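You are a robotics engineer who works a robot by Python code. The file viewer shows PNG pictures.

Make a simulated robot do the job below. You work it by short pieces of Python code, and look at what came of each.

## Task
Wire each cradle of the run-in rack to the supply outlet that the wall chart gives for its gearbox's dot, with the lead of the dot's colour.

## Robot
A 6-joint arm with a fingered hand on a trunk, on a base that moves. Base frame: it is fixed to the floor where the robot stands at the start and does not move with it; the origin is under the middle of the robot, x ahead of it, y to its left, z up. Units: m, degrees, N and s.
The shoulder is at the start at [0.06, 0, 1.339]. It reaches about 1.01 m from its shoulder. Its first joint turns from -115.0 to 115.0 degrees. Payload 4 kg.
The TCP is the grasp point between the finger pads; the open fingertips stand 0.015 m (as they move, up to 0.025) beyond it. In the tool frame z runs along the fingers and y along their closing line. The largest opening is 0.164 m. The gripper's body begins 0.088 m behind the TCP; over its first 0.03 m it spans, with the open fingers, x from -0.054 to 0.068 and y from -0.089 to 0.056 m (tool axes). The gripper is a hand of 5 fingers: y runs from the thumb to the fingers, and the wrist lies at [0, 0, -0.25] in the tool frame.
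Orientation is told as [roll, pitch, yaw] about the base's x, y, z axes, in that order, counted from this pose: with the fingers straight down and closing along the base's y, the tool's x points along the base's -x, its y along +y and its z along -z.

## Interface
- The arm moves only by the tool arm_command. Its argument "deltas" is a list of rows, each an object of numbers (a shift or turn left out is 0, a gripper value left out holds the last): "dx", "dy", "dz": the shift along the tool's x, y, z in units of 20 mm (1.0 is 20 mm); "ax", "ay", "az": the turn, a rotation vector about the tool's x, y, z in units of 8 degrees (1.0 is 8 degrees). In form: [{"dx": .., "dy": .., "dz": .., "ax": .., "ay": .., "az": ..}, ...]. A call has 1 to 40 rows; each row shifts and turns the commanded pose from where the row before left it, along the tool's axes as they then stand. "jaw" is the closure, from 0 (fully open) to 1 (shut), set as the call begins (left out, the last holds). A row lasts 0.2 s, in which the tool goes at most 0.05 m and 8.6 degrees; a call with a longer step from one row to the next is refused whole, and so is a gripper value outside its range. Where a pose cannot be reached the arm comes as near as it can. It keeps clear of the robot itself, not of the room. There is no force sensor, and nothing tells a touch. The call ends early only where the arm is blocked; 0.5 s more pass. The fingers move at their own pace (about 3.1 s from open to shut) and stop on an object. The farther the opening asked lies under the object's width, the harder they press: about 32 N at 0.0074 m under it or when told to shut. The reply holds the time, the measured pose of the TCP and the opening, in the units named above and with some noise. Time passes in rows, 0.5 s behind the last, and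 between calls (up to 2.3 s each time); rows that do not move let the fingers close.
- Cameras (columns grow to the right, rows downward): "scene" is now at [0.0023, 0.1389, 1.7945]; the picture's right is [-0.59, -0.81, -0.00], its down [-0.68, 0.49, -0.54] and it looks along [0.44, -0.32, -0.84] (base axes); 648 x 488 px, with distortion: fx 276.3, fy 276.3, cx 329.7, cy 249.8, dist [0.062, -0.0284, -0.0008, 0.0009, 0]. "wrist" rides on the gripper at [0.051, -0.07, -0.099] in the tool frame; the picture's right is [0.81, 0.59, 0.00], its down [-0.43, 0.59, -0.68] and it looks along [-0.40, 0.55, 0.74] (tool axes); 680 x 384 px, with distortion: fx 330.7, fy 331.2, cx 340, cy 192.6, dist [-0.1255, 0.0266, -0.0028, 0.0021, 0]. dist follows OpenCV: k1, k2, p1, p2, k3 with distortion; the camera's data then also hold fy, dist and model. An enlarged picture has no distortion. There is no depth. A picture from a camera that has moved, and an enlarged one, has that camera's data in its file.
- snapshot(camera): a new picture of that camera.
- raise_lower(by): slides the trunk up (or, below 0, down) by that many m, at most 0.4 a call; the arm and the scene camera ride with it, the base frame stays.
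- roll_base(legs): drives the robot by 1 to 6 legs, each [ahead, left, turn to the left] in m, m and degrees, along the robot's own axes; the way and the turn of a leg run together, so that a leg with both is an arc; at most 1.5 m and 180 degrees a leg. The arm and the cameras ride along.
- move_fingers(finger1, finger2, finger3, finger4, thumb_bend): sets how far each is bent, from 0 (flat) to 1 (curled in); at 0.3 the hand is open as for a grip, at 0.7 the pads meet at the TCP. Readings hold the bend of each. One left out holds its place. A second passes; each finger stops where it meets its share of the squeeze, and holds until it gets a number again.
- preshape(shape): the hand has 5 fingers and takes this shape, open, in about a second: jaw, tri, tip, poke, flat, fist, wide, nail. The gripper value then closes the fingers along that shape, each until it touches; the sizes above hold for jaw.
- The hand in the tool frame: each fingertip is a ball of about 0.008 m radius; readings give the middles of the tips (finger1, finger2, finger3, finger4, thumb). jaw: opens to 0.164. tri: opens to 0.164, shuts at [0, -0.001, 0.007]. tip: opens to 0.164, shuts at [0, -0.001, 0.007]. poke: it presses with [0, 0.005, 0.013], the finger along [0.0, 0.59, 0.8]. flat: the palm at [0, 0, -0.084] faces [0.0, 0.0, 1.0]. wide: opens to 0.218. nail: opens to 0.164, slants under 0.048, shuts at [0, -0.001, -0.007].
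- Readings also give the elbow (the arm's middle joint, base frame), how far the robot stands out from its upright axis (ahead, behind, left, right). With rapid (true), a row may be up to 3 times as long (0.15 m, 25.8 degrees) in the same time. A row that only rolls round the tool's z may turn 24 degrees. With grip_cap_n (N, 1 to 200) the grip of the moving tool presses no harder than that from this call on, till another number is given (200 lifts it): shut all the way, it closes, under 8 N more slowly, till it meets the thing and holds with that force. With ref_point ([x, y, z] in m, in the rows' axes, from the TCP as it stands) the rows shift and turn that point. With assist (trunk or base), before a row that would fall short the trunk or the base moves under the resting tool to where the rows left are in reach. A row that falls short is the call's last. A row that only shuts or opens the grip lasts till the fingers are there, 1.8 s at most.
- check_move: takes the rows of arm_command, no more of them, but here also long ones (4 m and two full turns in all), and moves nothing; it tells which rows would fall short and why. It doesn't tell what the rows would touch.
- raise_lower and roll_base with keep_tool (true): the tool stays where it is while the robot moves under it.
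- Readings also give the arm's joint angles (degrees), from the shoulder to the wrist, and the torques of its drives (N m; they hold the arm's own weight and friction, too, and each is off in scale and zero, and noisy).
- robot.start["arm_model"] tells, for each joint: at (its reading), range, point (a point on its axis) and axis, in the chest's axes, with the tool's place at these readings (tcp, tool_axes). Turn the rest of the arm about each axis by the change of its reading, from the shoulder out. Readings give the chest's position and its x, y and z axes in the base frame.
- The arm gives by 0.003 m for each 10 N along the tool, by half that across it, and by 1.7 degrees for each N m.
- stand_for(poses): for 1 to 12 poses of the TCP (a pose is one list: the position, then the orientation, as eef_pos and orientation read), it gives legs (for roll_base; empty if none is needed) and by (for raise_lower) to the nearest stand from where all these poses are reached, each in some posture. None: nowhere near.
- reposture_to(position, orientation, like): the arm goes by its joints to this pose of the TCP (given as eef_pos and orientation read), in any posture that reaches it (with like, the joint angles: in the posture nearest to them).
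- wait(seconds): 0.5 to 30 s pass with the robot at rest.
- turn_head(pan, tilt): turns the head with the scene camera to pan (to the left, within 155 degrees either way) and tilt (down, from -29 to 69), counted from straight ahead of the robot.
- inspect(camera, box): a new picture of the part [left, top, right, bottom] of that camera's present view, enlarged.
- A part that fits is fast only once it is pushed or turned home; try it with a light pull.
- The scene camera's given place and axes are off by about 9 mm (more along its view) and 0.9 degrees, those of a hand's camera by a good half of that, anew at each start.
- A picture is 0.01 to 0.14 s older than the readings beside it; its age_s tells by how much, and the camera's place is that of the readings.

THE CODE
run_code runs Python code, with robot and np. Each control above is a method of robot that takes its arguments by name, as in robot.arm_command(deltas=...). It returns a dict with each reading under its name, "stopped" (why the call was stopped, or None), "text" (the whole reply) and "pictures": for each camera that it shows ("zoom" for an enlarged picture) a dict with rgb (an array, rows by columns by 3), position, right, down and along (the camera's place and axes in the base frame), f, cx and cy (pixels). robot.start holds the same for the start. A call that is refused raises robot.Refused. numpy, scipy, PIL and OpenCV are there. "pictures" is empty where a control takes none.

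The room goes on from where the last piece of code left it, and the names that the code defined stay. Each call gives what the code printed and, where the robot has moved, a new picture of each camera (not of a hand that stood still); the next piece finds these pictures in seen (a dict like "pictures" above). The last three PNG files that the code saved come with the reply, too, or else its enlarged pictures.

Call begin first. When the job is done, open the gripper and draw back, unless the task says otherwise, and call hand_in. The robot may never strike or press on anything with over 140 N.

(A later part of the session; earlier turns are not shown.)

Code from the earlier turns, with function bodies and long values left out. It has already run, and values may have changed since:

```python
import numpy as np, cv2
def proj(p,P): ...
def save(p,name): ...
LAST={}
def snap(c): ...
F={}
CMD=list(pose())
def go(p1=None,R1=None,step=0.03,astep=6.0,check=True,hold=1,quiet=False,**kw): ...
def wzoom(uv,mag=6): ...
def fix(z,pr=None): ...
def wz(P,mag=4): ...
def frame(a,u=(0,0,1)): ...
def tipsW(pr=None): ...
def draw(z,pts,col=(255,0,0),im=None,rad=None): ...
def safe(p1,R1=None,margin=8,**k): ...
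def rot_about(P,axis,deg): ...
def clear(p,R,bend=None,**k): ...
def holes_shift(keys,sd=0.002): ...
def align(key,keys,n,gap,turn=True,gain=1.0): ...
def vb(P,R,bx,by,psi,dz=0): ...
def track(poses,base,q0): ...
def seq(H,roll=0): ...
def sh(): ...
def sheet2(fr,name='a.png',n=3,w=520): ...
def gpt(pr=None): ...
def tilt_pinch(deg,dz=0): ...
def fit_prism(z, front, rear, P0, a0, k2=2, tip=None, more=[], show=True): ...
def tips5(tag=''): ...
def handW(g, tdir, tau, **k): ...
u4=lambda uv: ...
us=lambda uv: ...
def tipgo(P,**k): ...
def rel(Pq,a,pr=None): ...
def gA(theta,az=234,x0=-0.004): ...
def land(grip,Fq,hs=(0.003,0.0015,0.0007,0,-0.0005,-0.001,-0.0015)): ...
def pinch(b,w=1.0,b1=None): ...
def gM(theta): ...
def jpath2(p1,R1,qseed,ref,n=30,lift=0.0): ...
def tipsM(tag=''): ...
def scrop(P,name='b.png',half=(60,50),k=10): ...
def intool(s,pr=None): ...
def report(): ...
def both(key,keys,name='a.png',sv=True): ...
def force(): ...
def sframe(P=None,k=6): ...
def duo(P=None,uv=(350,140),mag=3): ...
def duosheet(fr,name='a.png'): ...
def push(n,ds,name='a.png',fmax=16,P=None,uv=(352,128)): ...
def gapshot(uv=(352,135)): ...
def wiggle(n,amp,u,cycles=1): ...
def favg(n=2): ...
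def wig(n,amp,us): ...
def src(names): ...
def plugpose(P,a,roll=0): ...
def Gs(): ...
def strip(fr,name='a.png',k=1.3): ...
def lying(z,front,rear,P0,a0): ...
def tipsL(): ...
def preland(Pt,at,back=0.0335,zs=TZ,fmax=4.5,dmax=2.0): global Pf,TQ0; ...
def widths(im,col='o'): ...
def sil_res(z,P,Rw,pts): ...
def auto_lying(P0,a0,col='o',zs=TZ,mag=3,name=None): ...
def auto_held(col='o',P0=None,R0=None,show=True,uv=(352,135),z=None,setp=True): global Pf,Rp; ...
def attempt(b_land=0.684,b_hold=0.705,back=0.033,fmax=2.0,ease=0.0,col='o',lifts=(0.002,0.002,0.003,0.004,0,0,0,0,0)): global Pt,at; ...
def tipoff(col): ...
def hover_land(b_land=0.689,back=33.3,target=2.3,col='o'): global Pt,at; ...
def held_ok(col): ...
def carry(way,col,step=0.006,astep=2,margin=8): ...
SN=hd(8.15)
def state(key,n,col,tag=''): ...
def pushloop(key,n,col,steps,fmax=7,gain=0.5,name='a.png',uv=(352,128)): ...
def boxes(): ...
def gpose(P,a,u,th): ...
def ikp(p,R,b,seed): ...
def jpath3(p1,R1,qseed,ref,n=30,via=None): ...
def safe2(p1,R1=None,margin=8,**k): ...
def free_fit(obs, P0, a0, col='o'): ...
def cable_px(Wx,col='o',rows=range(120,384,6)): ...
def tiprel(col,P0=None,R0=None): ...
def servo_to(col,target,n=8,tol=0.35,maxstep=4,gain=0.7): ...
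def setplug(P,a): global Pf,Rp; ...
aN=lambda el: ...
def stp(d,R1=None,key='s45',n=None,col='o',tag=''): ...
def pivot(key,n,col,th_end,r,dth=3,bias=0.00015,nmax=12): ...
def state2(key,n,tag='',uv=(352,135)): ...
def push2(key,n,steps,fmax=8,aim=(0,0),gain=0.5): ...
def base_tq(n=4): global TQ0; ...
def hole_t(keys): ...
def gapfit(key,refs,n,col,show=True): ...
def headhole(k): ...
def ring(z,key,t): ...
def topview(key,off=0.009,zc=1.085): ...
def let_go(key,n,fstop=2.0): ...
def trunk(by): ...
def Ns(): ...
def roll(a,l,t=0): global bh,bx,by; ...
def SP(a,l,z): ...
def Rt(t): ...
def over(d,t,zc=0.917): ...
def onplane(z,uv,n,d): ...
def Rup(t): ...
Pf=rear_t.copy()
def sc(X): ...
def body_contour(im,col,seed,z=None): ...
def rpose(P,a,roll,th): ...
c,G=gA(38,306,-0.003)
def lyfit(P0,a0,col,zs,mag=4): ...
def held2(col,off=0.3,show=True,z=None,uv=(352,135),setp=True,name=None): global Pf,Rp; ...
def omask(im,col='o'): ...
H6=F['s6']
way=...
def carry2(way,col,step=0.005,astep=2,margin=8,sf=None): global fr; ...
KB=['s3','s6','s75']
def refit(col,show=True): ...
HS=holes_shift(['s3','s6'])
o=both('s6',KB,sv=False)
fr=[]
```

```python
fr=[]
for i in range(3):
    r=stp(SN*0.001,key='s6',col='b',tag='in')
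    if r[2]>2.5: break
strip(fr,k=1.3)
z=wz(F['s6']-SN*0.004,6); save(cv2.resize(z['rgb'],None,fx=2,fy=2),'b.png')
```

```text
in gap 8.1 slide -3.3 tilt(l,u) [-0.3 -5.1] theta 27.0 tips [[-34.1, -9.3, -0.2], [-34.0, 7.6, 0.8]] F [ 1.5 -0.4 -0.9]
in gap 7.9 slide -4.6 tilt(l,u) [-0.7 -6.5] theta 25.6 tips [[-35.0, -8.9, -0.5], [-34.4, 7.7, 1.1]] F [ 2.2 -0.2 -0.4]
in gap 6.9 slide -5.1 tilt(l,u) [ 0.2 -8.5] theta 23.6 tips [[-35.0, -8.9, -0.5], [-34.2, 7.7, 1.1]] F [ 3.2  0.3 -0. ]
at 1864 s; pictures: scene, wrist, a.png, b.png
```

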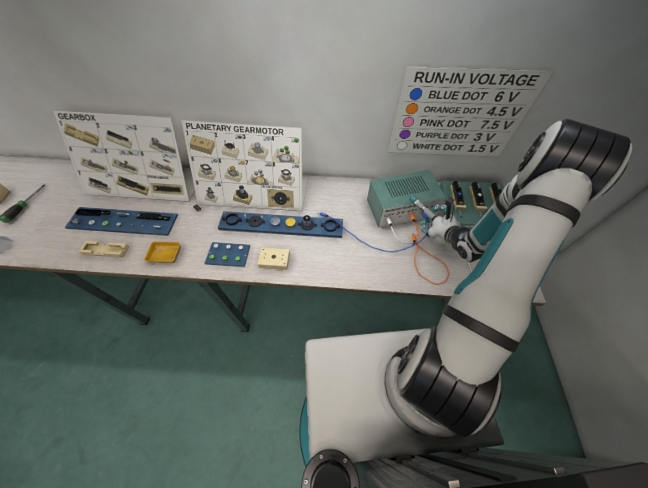

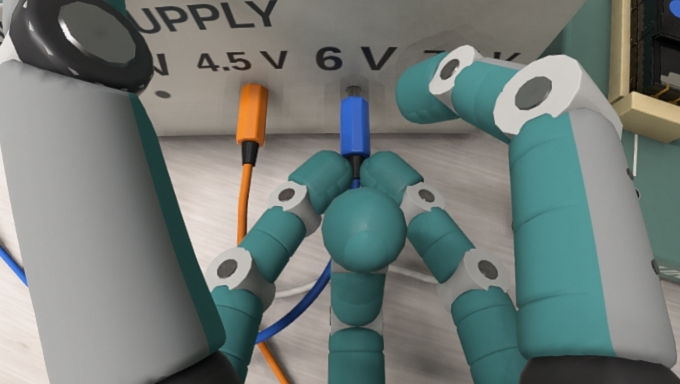

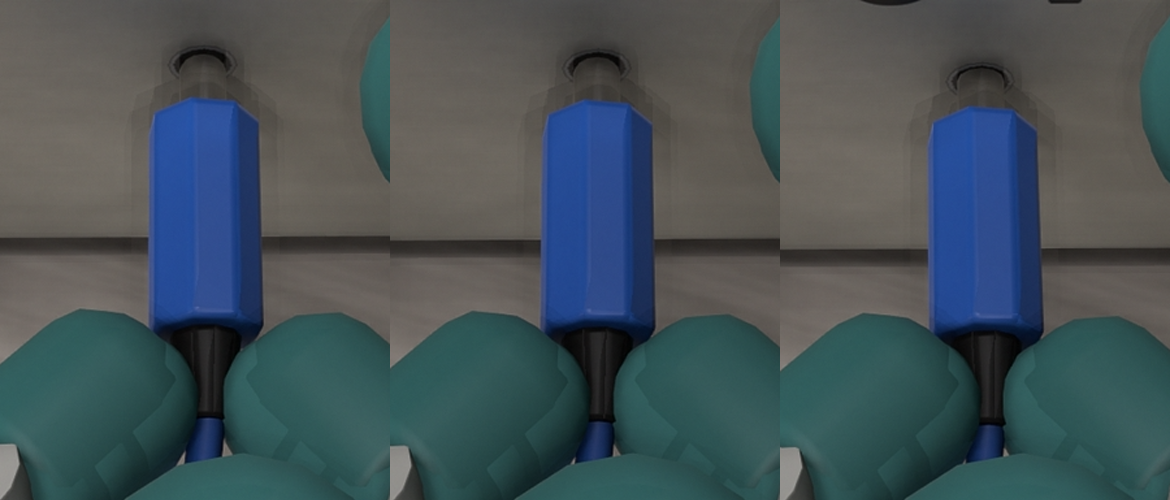

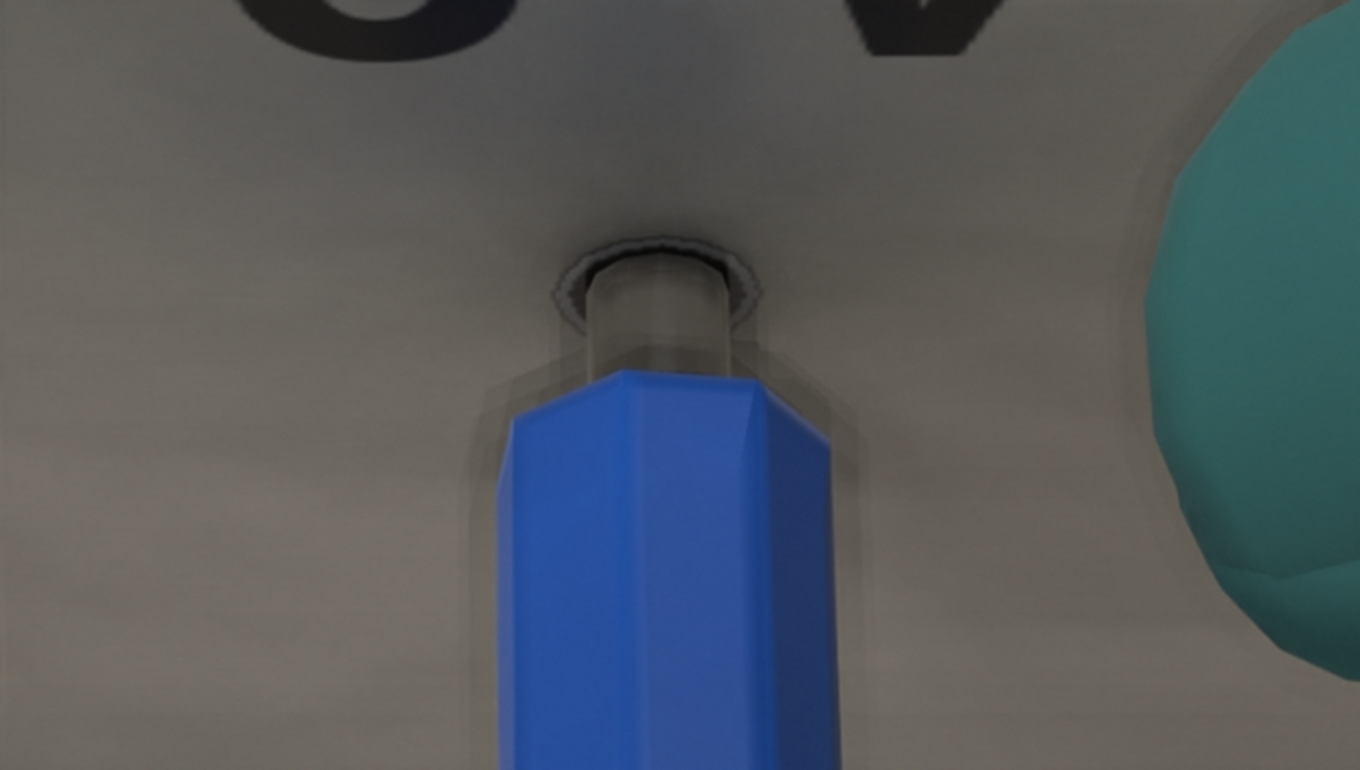

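```python
fr=[]; Pf=np.array(LAST['fingertips'])[[1,3]].mean(0)
m,f_,B,sh_=state2('s6',SN,'now'); print('theta',np.degrees(np.arccos(CMD[1][:,2]@SN)).round(1))
def pivot2(key,n,th_end,dth=3,aim=(0,0),fk_=2.5,nmax=10):
    m,f_,B,sh_=state2(key,n,'piv0')
    for i in range(nmax):
        th=np.degrees(np.arccos(CMD[1][:,2]@n))
        if th<th_end+0.5: break
        Pc=CMD[0]+CMD[1]@np.array(LAST['fingertips'])[[1,3]].mean(0)
        p1,R1=rot_about(Pc,np.cross(CMD[1][:,2],n),min(dth,th-th_end))
        corr=np.clip((np.array(aim)-m[1:])*0.5,-0.8,0.8)/1000
        go(p1+B[:,1:]@corr+n*(0.0002 if f_[0]<fk_-1 else (-0.0002 if f_[0]>fk_+2 else 0)),R1,step=0.002,astep=1.5,hold=2,quiet=True,check=False)
        m,f_,B,sh_=state2(key,n,f'piv {th-dth:.0f}')
        if f_[0]>6.5 or np.hypot(sh_[0],sh_[2])>6 or sh_[1]<15: print('stop'); break
    return m,f_
for th in (26,20): print(th,clear(*gpose(F['s6']-SN*0.033,SN,[0,0,1],th),n=3))
pivot2('s6',SN,26)
strip(fr,k=1.1)
```

```text
now mid [-38.5  -1.2   1.9] shear [ 1.  16.6  1.6] F [ 3.5  0.1 -0.1] [0.68, 0.7]
theta 31.3
26 [(10.8, 'supply', 'f1.3.00'), (12.3, 'o_s', 'f4.2.00'), (40.1, 'bench', 'f3.1.00')]
20 [(12.3, 'o_s', 'f4.2.00'), (13.9, 'supply', 'f1.3.00'), (34.2, 'bench', 'f3.1.00')]
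piv0 mid [-38.4  -1.7   2.5] shear [ 1.  16.6  1.6] F [ 4.8 -0.3 -0.7] [0.68, 0.7]
piv 28 mid [-38.7   0.4   1.4] shear [ 1.  16.6  1.7] F [2.8 0.1 0.1] [0.68, 0.7]
piv 25 mid [-39.3   0.9   0.2] shear [ 0.9 16.6  1.7] F [1.  0.4 0.8] [0.68, 0.7]
at 1868 s; pictures: scene, wrist, a.png
```

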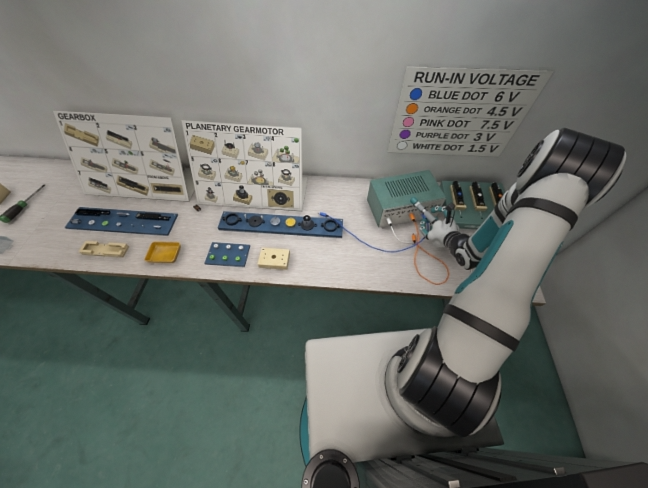

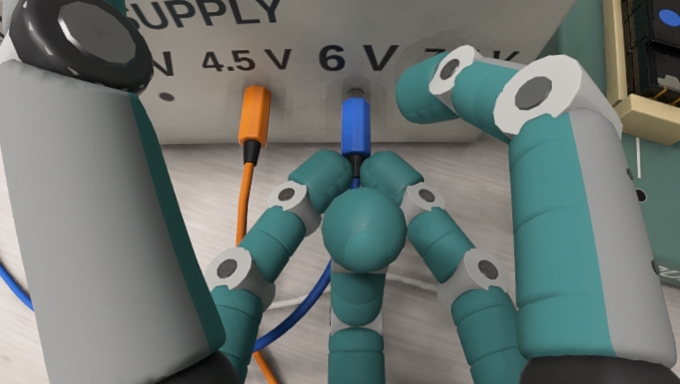

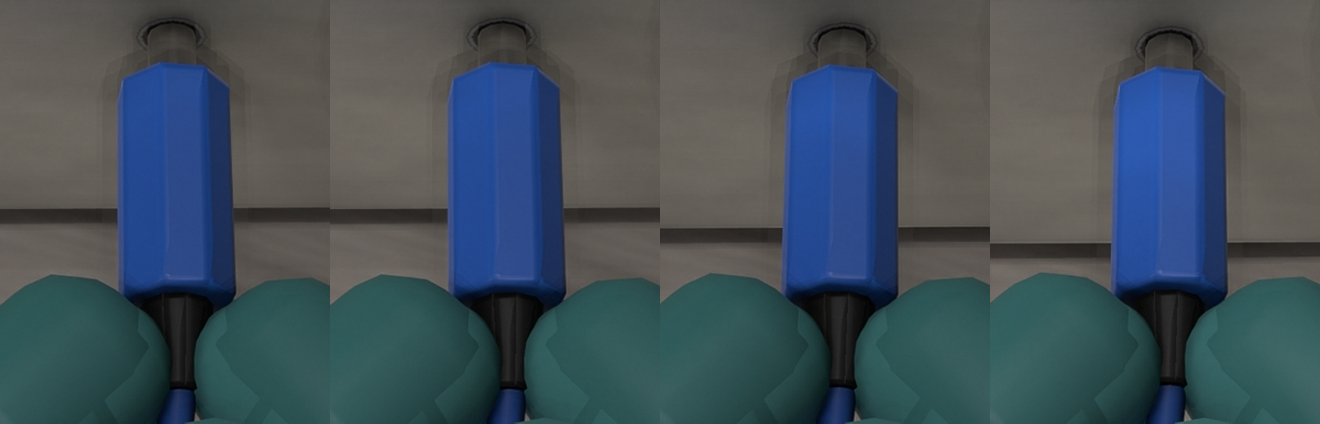

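```python
fr=[]
go(CMD[0]+SN*0.0006,step=0.002,hold=2,quiet=True,check=False)
pivot2('s6',SN,19)
fr=fr[-1:]
push2('s6',SN,[0.001]*6,fmax=7.0)
strip(fr[-5:],k=1.0)
```

```text
piv0 mid [-39.2  -0.8   0.5] shear [ 0.9 16.6  1.7] F [1.  0.2 1.3] [0.68, 0.7]
piv 23 mid [-39.1  -0.6   0.2] shear [ 0.6 16.7  1.8] F [-1.6  1.1  2.8] [0.68, 0.7]
piv 20 mid [-38.5   0.3  -0.2] shear [ 0.5 16.7  1.9] F [0.7 0.8 2.6] [0.68, 0.7]
piv 17 mid [-37.9   0.4  -0.4] shear [ 0.5 16.7  1.8] F [1.  0.6 2. ] [0.68, 0.7]
start mid [-38.    0.4  -0.4] shear [ 0.5 16.7  1.8] F [0.1 0.6 2.4] [0.68, 0.7]
0.001 mid [-37.1   0.4   0.1] shear [ 0.5 16.7  1.8] F [1.  0.5 2.4] [0.68, 0.7]
0.001 mid [-37.2   0.5  -0.3] shear [ 0.5 16.7  1.9] F [2.3 0.4 2.3] [0.68, 0.7]
0.001 mid [-37.1   0.3  -1.3] shear [-0.4 16.7  1. ] F [2.6 0.4 2.8] [0.68, 0.7]
0.001 mid [-35.6  -0.4  -0.2] shear [-0.4 16.7  1.1] F [3.8 0.4 2.2] [0.67, 0.7]
0.001 mid [-35.3  -0.9  -0.2] shear [-0.4 16.7  1. ] F [2.7 0.7 3.2] [0.67, 0.7]
0.001 mid [-34.    1.8   2.3] shear [ 1.4 17.3  4.4] F [4.5 0.4 1.8] [0.68, 0.69]
at 1881 s; pictures: scene, wrist, a.png
```

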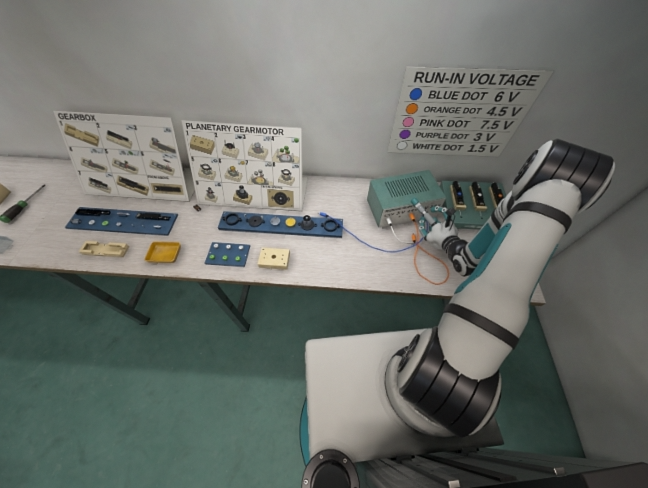

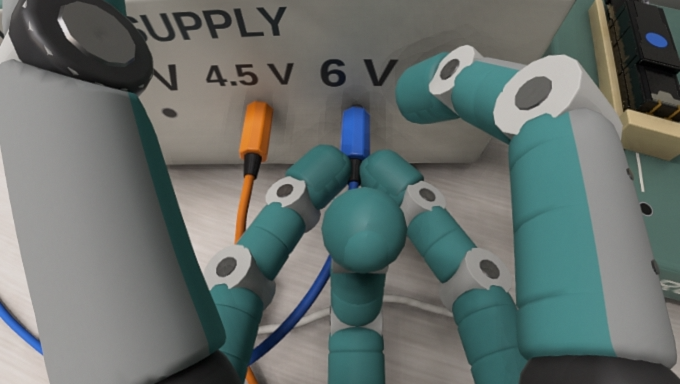

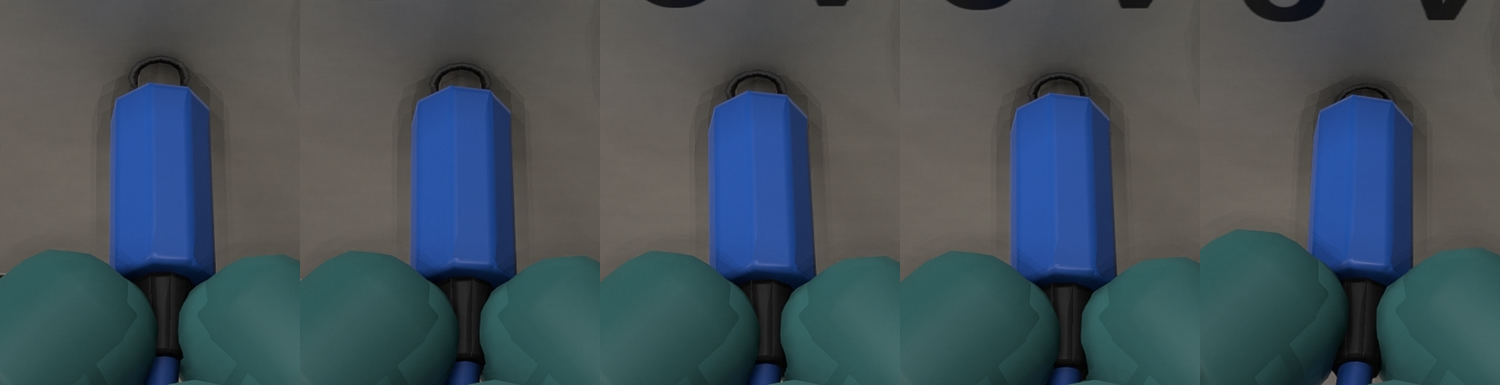

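```python
g=gapfit('s6',['s3'],SN,'b'); g=gapfit('s6',['s3'],SN,'b')
fr=[]; state2('s6',SN,'now'); print(tipsL().round(1))
z=wz(F['s6']-SN*0.016,5); im=draw(z,[F['s6']+HS-SN*x for x in (0,0.026,0.036)]); save(cv2.resize(im,None,fx=2,fy=2),'b.png')
save(cv2.resize(sframe(F['s6']-SN*0.02),None,fx=2,fy=2),'a.png')
```

```text
gap 3.66 yaw -2.7 lat 0.18 rms 0.52 holes 1 [-1.1  0.3 -0.5]
   gap 3.66 yaw -2.6 lat 0.19 rms 0.56 holes 1 [-1.1  0.3 -0.5]
now mid [-34.3   0.3   1.4] shear [-0.4 18.4  3. ] F [2.8 0.2 2.2] [0.68, 0.69]
[[  0.3 -10.2  -1.6]
 [  0.7   8.2   1.4]]
at 1882 s; pictures: scene, wrist, b.png, a.png
```

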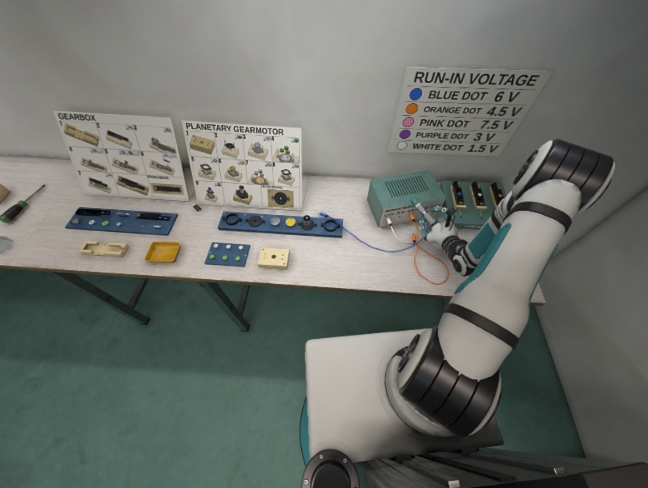

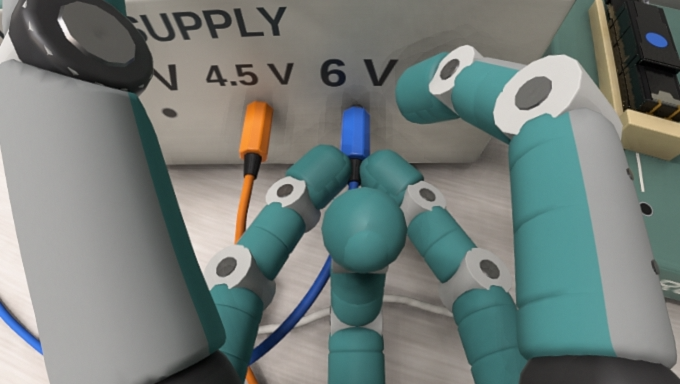

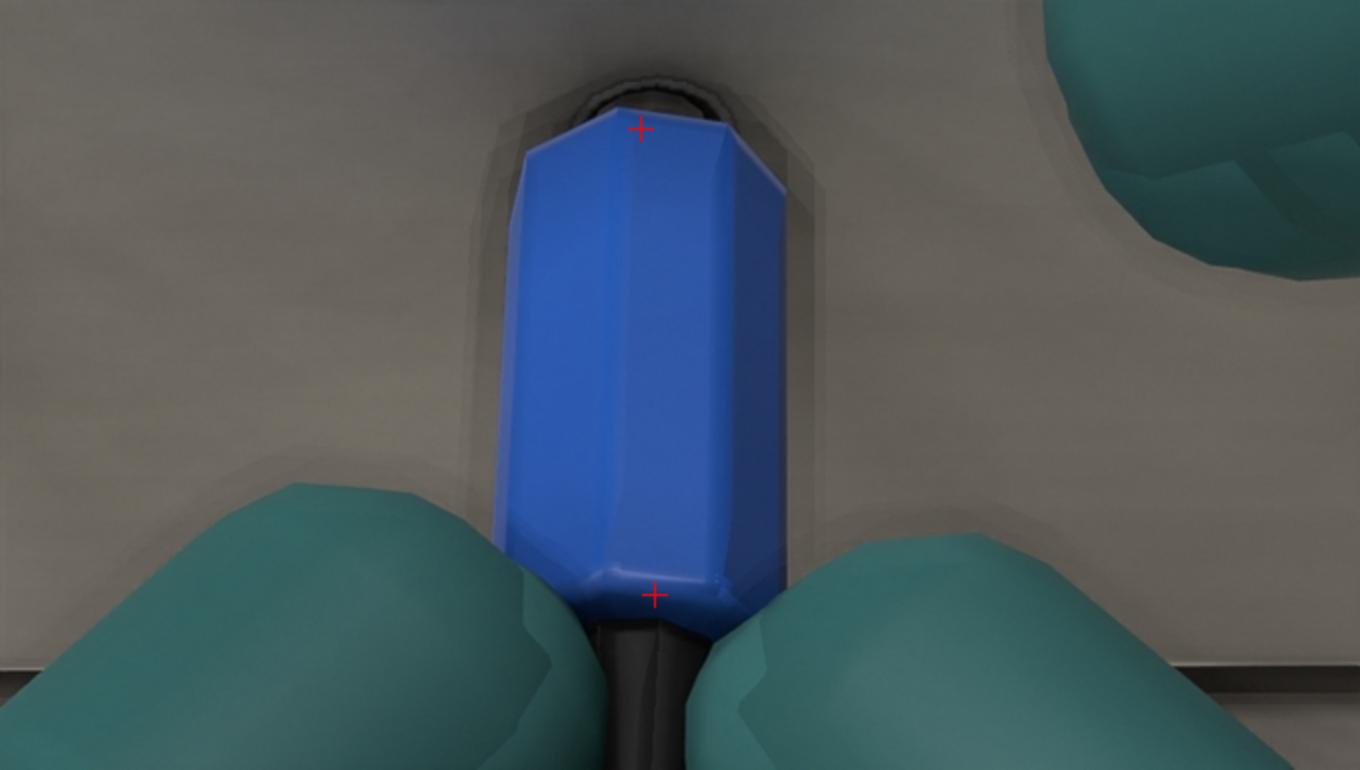

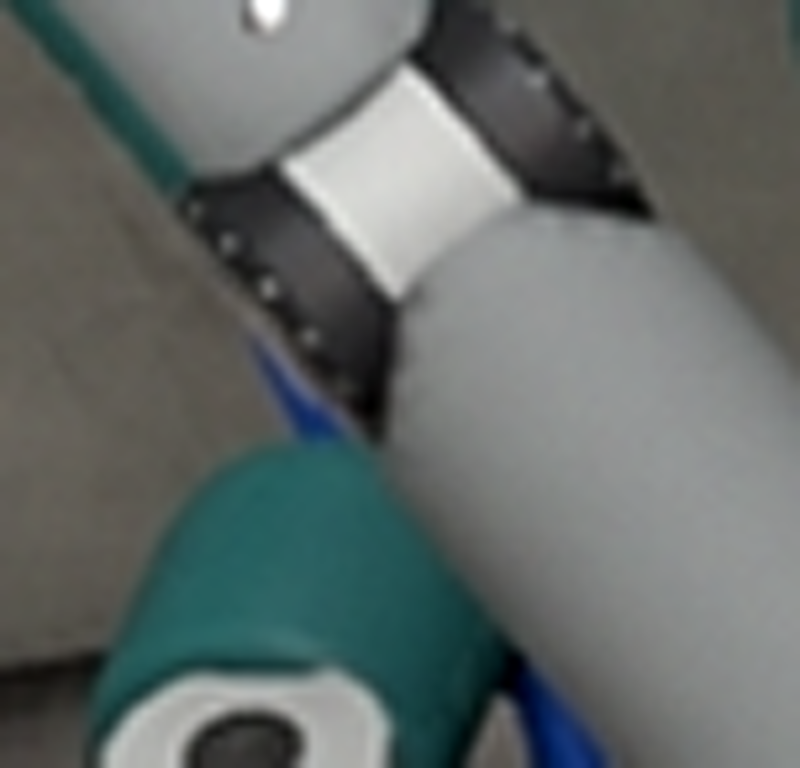

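```python
HS=hole_t(['s3'])[0]; fr=[]
m,f_,B,sh_=state2('s6',SN,'now')
for i in range(2):
    go(CMD[0]+B[:,1:]@np.clip((np.array([0,-0.8])-m[1:])*0.7,-1.3,1.3)/1000,step=0.002,hold=2,quiet=True,check=False); m,f_,B,sh_=state2('s6',SN,'centre')
gapfit('s6',['s3'],SN,'b')
wig(SN,0.0015,[B[:,1],B[:,2]]); m,f_,B,sh_=state2('s6',SN,'wig'); gapfit('s6',['s3'],SN,'b')
strip(fr[-5:],k=1.0)
```

```text
now mid [-34.2   0.9   2. ] shear [-0.4 18.4  3. ] F [3.5 0.2 1.7] [0.68, 0.69]
centre mid [-34.2   0.9   0.9] shear [-0.4 18.4  3. ] F [ 4.  -0.2  1. ] [0.68, 0.69]
centre mid [-34.6   0.5  -0. ] shear [-0.5 18.4  3. ] F [ 4.3 -0.4  1.8] [0.68, 0.69]
   gap 4.1 yaw 0.1 lat -0.14 rms 0.37 holes 1 [-2.   1.3 -0.4]
wig mid [-31.9   0.6   0.7] shear [ 0.1 18.3  2.5] F [2.4 0.5 2.7] [0.68, 0.69]
   gap 3.57 yaw -0.3 lat 0.4 rms 0.42 holes 1 [-0.9  0.6 -0.1]
at 1891 s; pictures: scene, wrist, a.png
```

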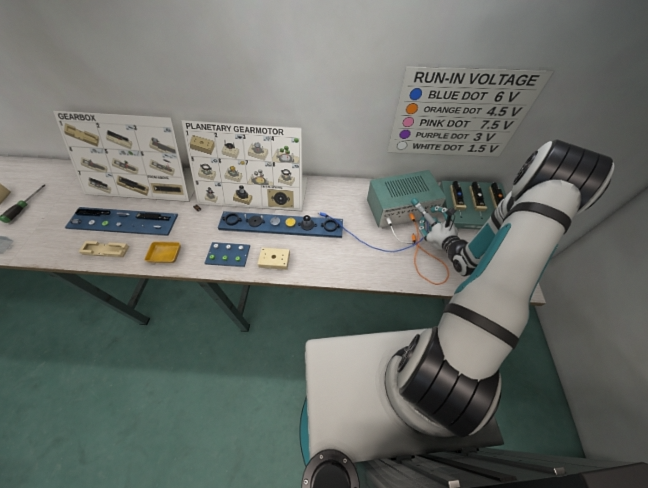

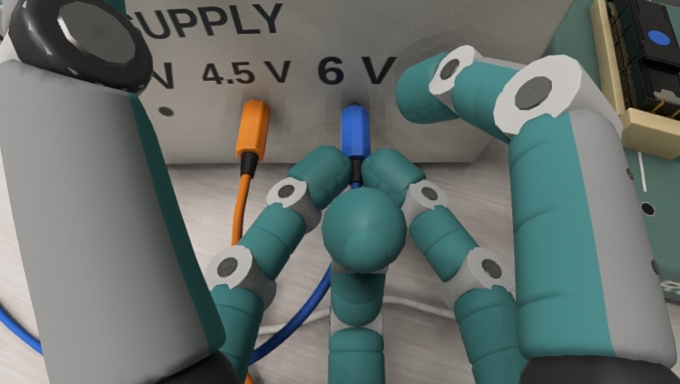

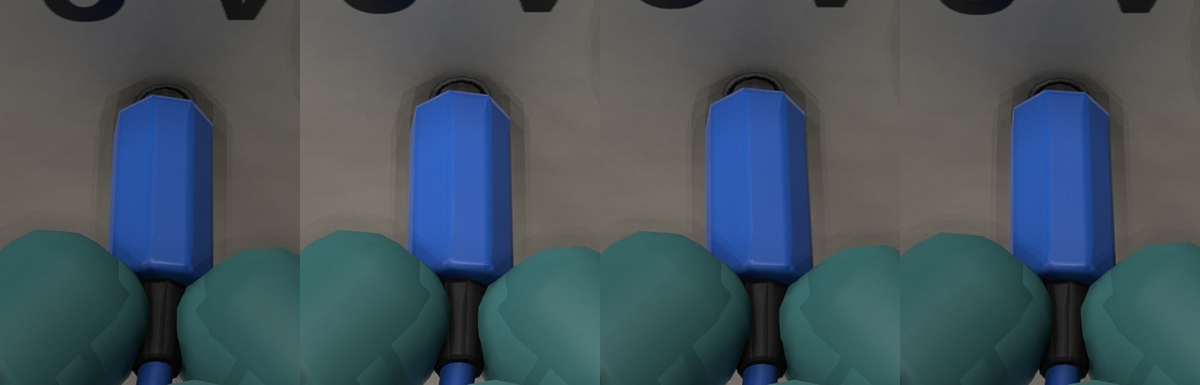

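```python
def overlay(key,refs,n,gap,name='b.png',mag=4):
    t,pr,nn=hole_t(refs); Hh=F[key]+t; w=fix(snap('wrist'),pr); z=fix(wzoom(proj(w,Hh-n*0.022),mag),pr)
    im=cv2.resize(z['rgb'],None,fx=2,fy=2,interpolation=cv2.INTER_CUBIC); B=frame(n,pr[1]@G[:,2]); k=np.linspace(0,2*np.pi,40)
    def poly(Pts,col): cv2.polylines(im,[np.array([(proj(z,X)+.5)*2-.5 for X in Pts]).round().astype(np.int32)],False,col,1)
    for s_,r_ in ((0,0.0037),(gap,0.0063),(gap+0.026,0.0063),(gap+0.026,0.0039),(gap+0.036,0.0026)):
        poly([Hh-n*s_+r_*(np.cos(a)*B[:,1]+np.sin(a)*B[:,2]) for a in k],(255,255,0))
    T=tipsW(pr)[[1,3]]
    for X in T: poly([X+0.008*(np.cos(a)*z['right']+np.sin(a)*z['down']) for a in k],(255,0,0))
    print('tips rel hole',((T-Hh)@B*1000).round(1).tolist(),(t*1000).round(1)); save(im,name)
overlay('s6',['s3'],SN,0.0036)
```

```text
tips rel hole [[-32.0, -8.5, -0.9], [-31.9, 9.8, 1.5]] [-0.9  0.6 -0.1]
at 1891 s; pictures: b.png
```

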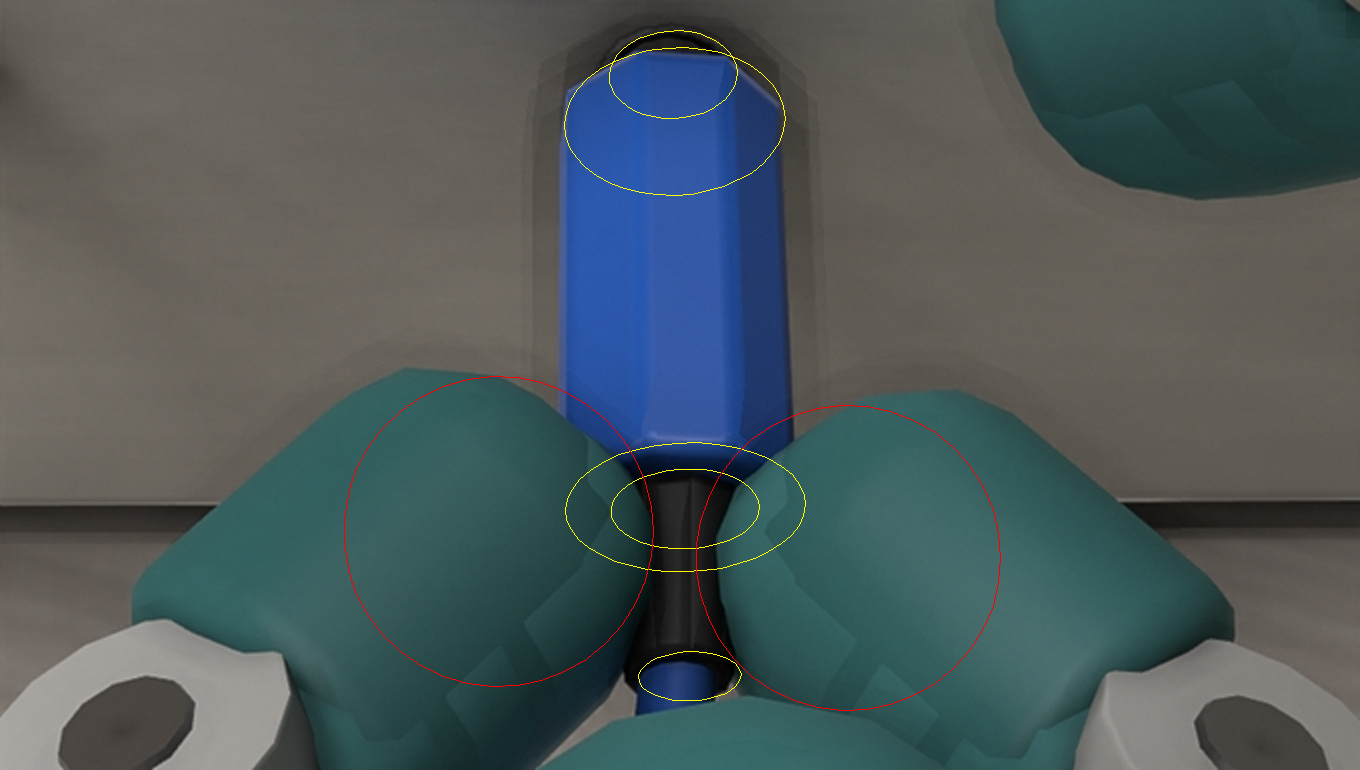

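```python
fr=[]
m,f_=push2('s6',SN,[0.001]*5,fmax=6.0,aim=(0.3,0))
gapfit('s6',['s3'],SN,'b')
strip(fr[-5:],k=1.0)
```

```text
start mid [-31.7   0.6   0.6] shear [ 0.1 18.3  2.5] F [2.5 0.7 2.8] [0.68, 0.69]
0.001 mid [-31.    0.5   0.2] shear [ 0.1 18.3  2.5] F [2.6 0.6 2.7] [0.68, 0.69]
0.001 mid [-31.3   0.7  -0.8] shear [-0.2 17.5  0.7] F [ 6.8 -0.5  1.9] [0.68, 0.69]
force limit
   gap 3.69 yaw 0.4 lat 0.52 rms 0.43 holes 1 [-0.8  0.8  0.2]
at 1893 s; pictures: scene, wrist, a.png
```

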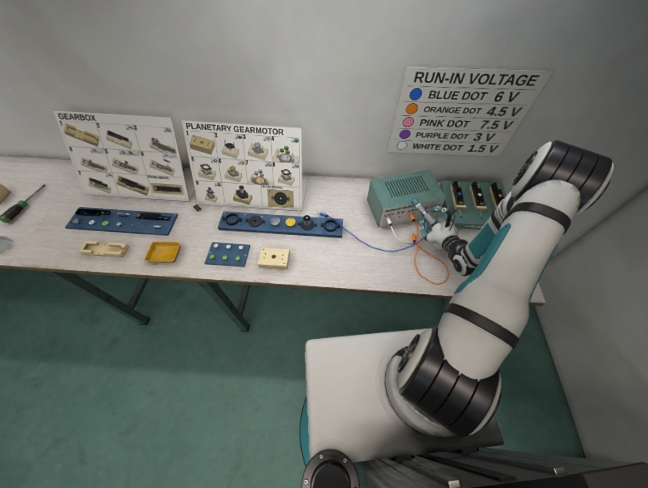

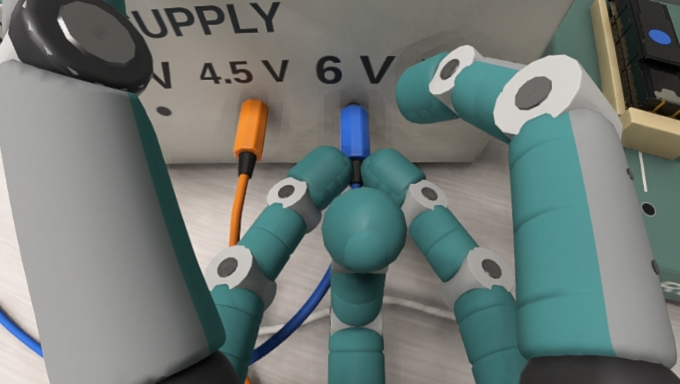

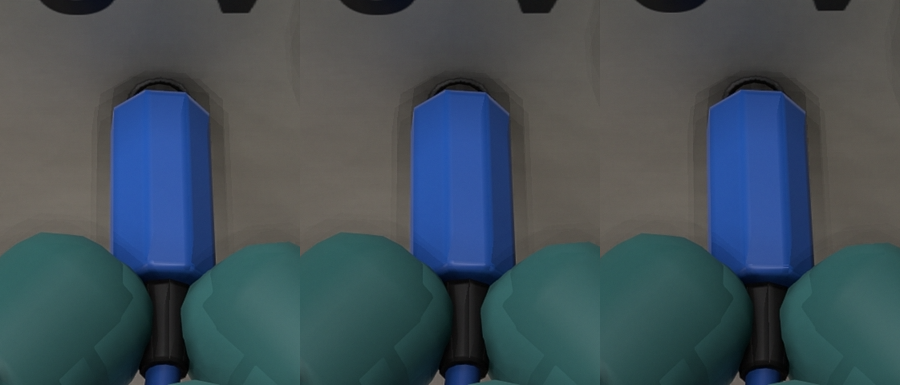

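```python
fr=[]; p0=CMD[0].copy()
for d in ([0,1],[0,2],[0,0],[0,-1.2],[0,0],[1.6,0],[0,0],[-1.6,0],[0,0]):
    go(p0+B[:,1:]@np.array(d)/1000,step=0.001,hold=1,quiet=True,check=False); m,f_,B_,sh_=state2('s6',SN,str(d))
    if np.hypot(sh_[0],sh_[2])>6 or sh_[1]<15: print('pinch changed'); break
gapfit('s6',['s3'],SN,'b')
strip(fr[::2],k=1.0)
```

```text
[0, 1] mid [-31.8   0.7  -0. ] shear [-0.2 17.5  0.7] F [ 5.7 -0.3  2.5] [0.68, 0.69]
[0, 2] mid [-32.3   0.2   1.2] shear [-0.2 17.5  0.7] F [5.7 0.3 2.4] [0.68, 0.69]
[0, 0] mid [-32.   -0.6  -0.7] shear [-1.  18.6  0.4] F [ 5.5 -0.4  1.8] [0.68, 0.69]
[0, -1.2] mid [-31.6  -0.7  -1.1] shear [-1.  18.6  0.4] F [ 5.7 -0.7  1.4] [0.68, 0.69]
[0, 0] mid [-31.   -1.5   0.5] shear [-1.  18.6  0.4] F [ 6.7 -0.4  1.3] [0.68, 0.69]
[1.6, 0] mid [-31.1   0.3   0.1] shear [-1.  18.6  0.4] F [4.  0.7 2.6] [0.68, 0.69]
[0, 0] mid [-31.4  -1.2   0. ] shear [-1.  18.6  0.4] F [ 4.9 -0.7  1.3] [0.68, 0.69]
[-1.6, 0] mid [-31.6  -2.4  -0.5] shear [-1.  18.6  0.4] F [ 6.2 -1.1  1.4] [0.68, 0.69]
[0, 0] mid [-31.7  -0.2  -0.9] shear [-1.  18.6  0.4] F [3.4 0.6 2.9] [0.68, 0.69]
   gap 3.29 yaw 0.3 lat 0.17 rms 0.41 holes 1 [-1.4  0.3 -0.7]
at 1904 s; pictures: scene, wrist, a.png
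```

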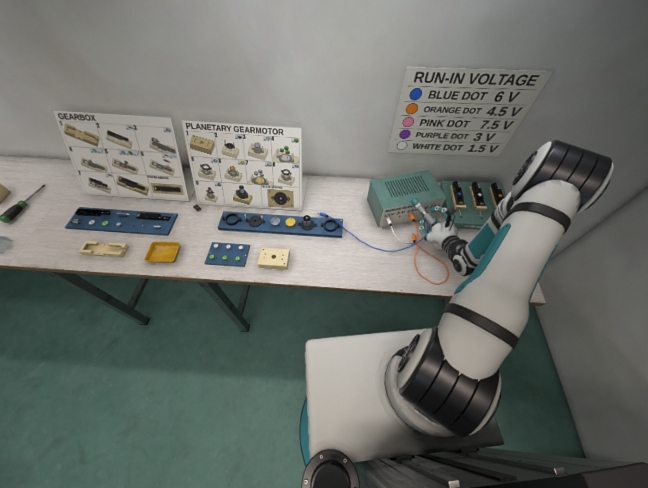

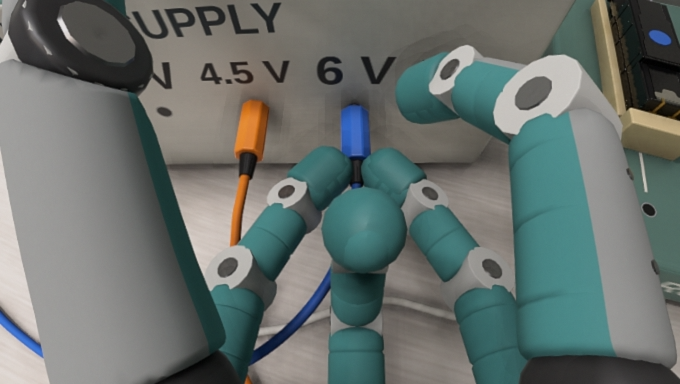

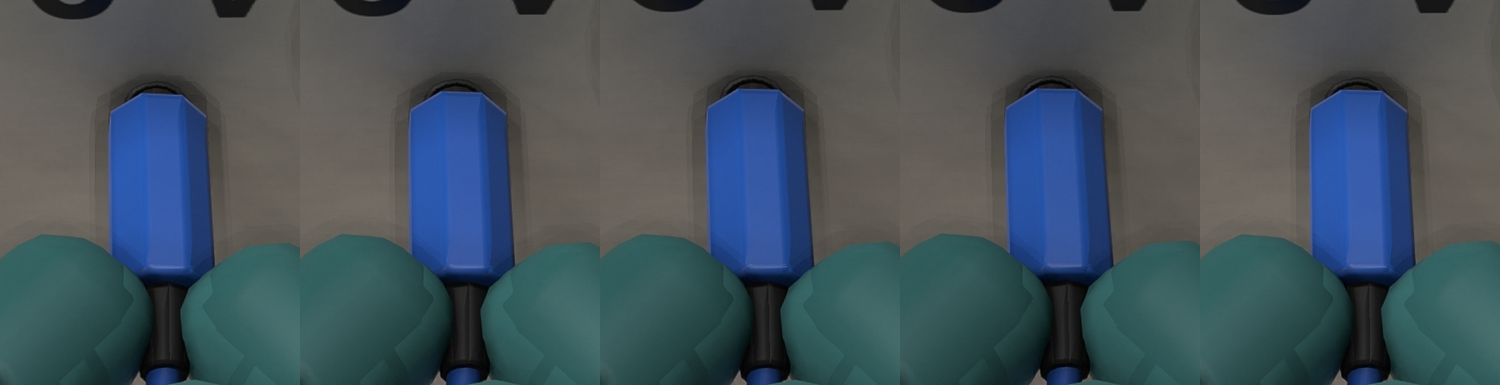

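```python
fr=[]
m,f_=push2('s6',SN,[0.0008]*7,fmax=8.0,aim=(0.0,0))
g=gapfit('s6',['s3'],SN,'b')
if f_[0]>6 and g>0:
    wig(SN,0.0016,[B[:,1],B[:,2]]); m,f_,B_,sh_=state2('s6',SN,'wig'); g=gapfit('s6',['s3'],SN,'b')
strip(fr[-5:],k=1.0)
```

```text
start mid [-31.8  -0.3  -1.2] shear [-1.  18.6  0.4] F [4.5 0.5 2.2] [0.68, 0.69]
0.0008 mid [-31.1   0.4  -0.2] shear [-1.  18.6  0.4] F [5.3 0.1 2.9] [0.68, 0.69]
0.0008 mid [-30.5   1.1   0.6] shear [-1.  18.6  0.4] F [7.7 0.  2.2] [0.68, 0.69]
0.0008 mid [-30.7   0.3   0.3] shear [-1.  18.6  0.4] F [ 6.3 -0.5  2.3] [0.68, 0.69]
0.0008 mid [-30.2  -0.6   0.3] shear [-1.  18.6  0.4] F [ 8.3 -0.6  1.6] [0.68, 0.69]
force limit
   gap 1.71 yaw 1.6 lat -0.22 rms 0.36 holes 1 [-1.   1.   0.2]
wig mid [-28.2  -0.1   0. ] shear [-1.  18.6  0.4] F [ 5.9 -0.1  1.8] [0.68, 0.69]
   gap 0.1 yaw 1.3 lat 0.09 rms 0.35 holes 1 [-1.2  1.6  0.5]
at 1916 s; pictures: scene, wrist, a.png
```

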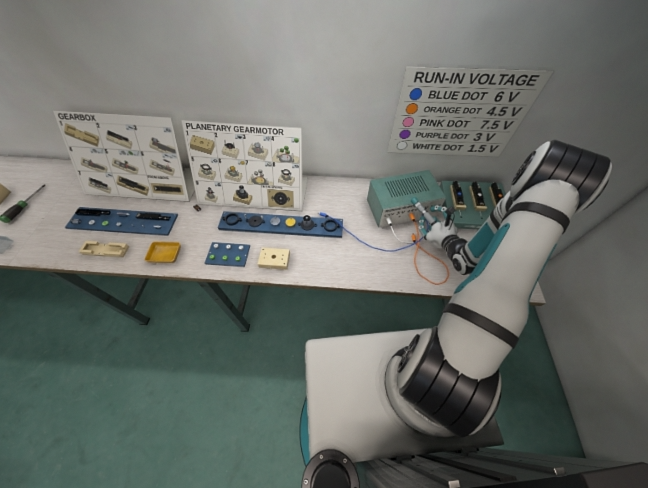

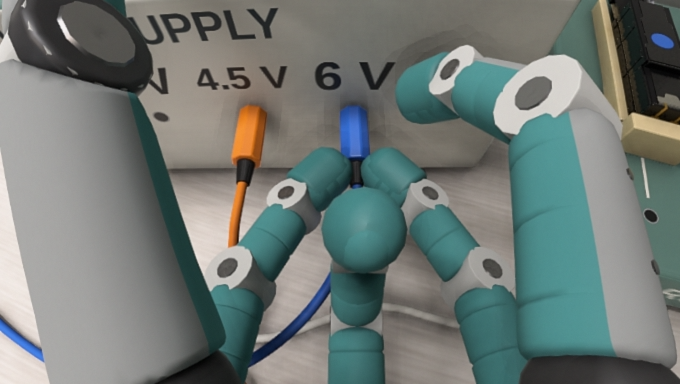

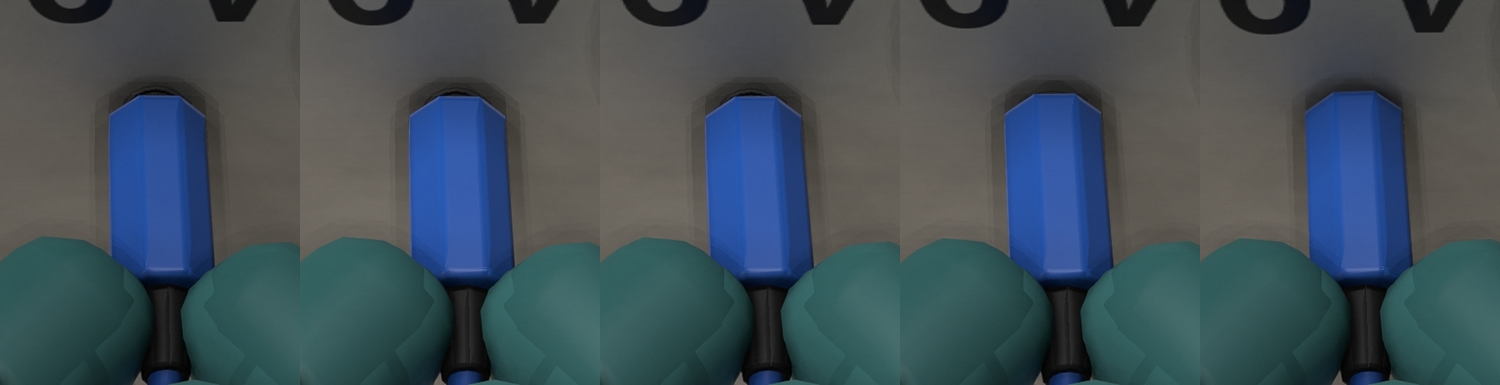

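```python
fr=[]
for k_ in range(2):
    m,f_=push2('s6',SN,[0.0007]*5,fmax=8.0,aim=(0.0,0))
    g=gapfit('s6',['s3'],SN,'b')
    wig(SN,0.0014,[B[:,1],B[:,2]]); m,f_,B_,sh_=state2('s6',SN,'wig'); g2=gapfit('s6',['s3'],SN,'b')
    if f_[0]>7 and abs(g2-g)<0.25: break
strip(fr[-5:],k=1.0)
```

```text
start mid [-28.    0.3   0. ] shear [-1.  18.6  0.4] F [ 6.2 -0.1  1.7] [0.68, 0.69]
0.0007 mid [-27.4   0.3   0.1] shear [-1.  18.6  0.4] F [ 6.7 -0.8  1.8] [0.68, 0.69]
0.0007 mid [-27.3   0.    0.1] shear [-1.  18.6  0.4] F [ 6.9 -0.6  2. ] [0.68, 0.69]
0.0007 mid [-27.2   0.2   0.1] shear [-1.  18.6  0.4] F [ 8.4 -0.4  1.8] [0.68, 0.69]
force limit
   gap 0.26 yaw 1.7 lat 0.13 rms 0.34 holes 1 [-0.9  1.8  0.9]
wig mid [-28.    0.6  -0.5] shear [-0.8 18.6 -0.4] F [ 7.1 -1.3  0.9] [0.69, 0.69]
   gap -0.5 yaw 0.6 lat 0.58 rms 0.33 holes 1 [-1.5  1.3  0.1]
start mid [-27.9   1.   -0.9] shear [-0.8 18.6 -0.4] F [ 6.7 -1.2  0.9] [0.69, 0.69]
0.0007 mid [-27.6  -0.1   0. ] shear [ 0.8 18.7 -0.1] F [ 8.4 -1.7  1.4] [0.69, 0.69]
force limit
   gap -0.68 yaw 1.1 lat 0.22 rms 0.31 holes 1 [-1.1  1.2  0.3]
wig mid [-27.7   0.1   0.1] shear [ 1.1 18.8 -2.4] F [12.  -2.6 -0.3] [0.69, 0.69]
   gap -0.72 yaw 0.6 lat -0.17 rms 0.52 holes 1 [-1.1  0.8 -0. ]
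at 1932 s; pictures: scene, wrist, a.png
```

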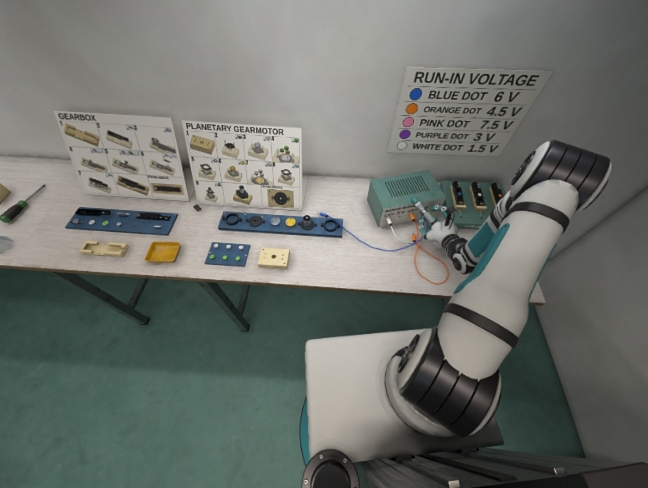

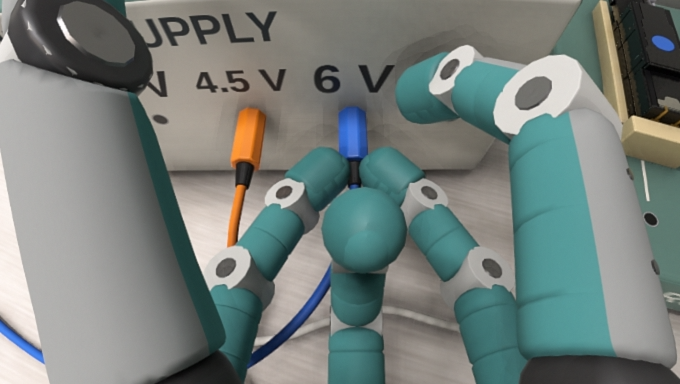

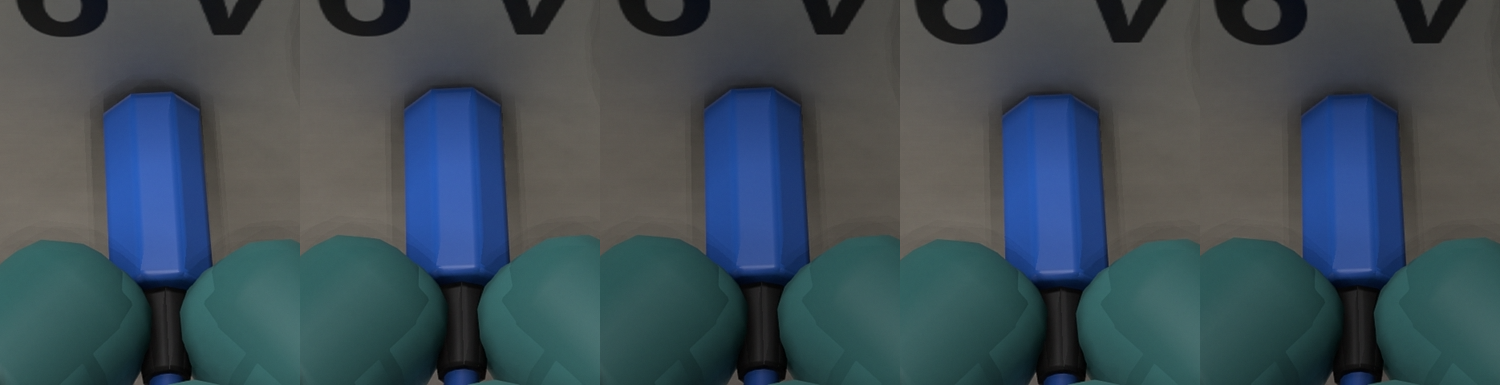

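```python
for i in range(10):
    go(CMD[0]-SN*0.0012,step=0.002,hold=1,quiet=True,check=False); f_=favg(2)@SN; print(round(f_,1),end=' ')
    if f_<-1.5: break
print(); gapfit('s6',['s3'],SN,'b'); fr=[]; state2('s6',SN,'pull')
pinch(0.65,0); go(CMD[0]-SN*0.004,step=0.002,hold=1,quiet=True,check=False)
gapfit('s6',['s3'],SN,'b'); state2('s6',SN,'open'); strip(fr,k=1.2)
```

```text
8.5 4.1 3.7 1.6 -2.1 
   gap -0.64 yaw 0.7 lat 0.44 rms 0.33 holes 1 [-1.5  1.  -0.2]
pull mid [-29.5   1.    0. ] shear [ 1.2 19.9 -0.8] F [ 0.2 -1.   0.2] [0.69, 0.68]
   gap -0.67 yaw 0.4 lat 0.34 rms 0.32 holes 1 [-1.5  1.  -0.2]
open mid [-33.9  -0.8  -3. ] shear [-0.4 35.   1.4] F [-3.2  1.3  1.9] [0.65, 0.65]
at 1941 s; pictures: scene, wrist, a.png
```

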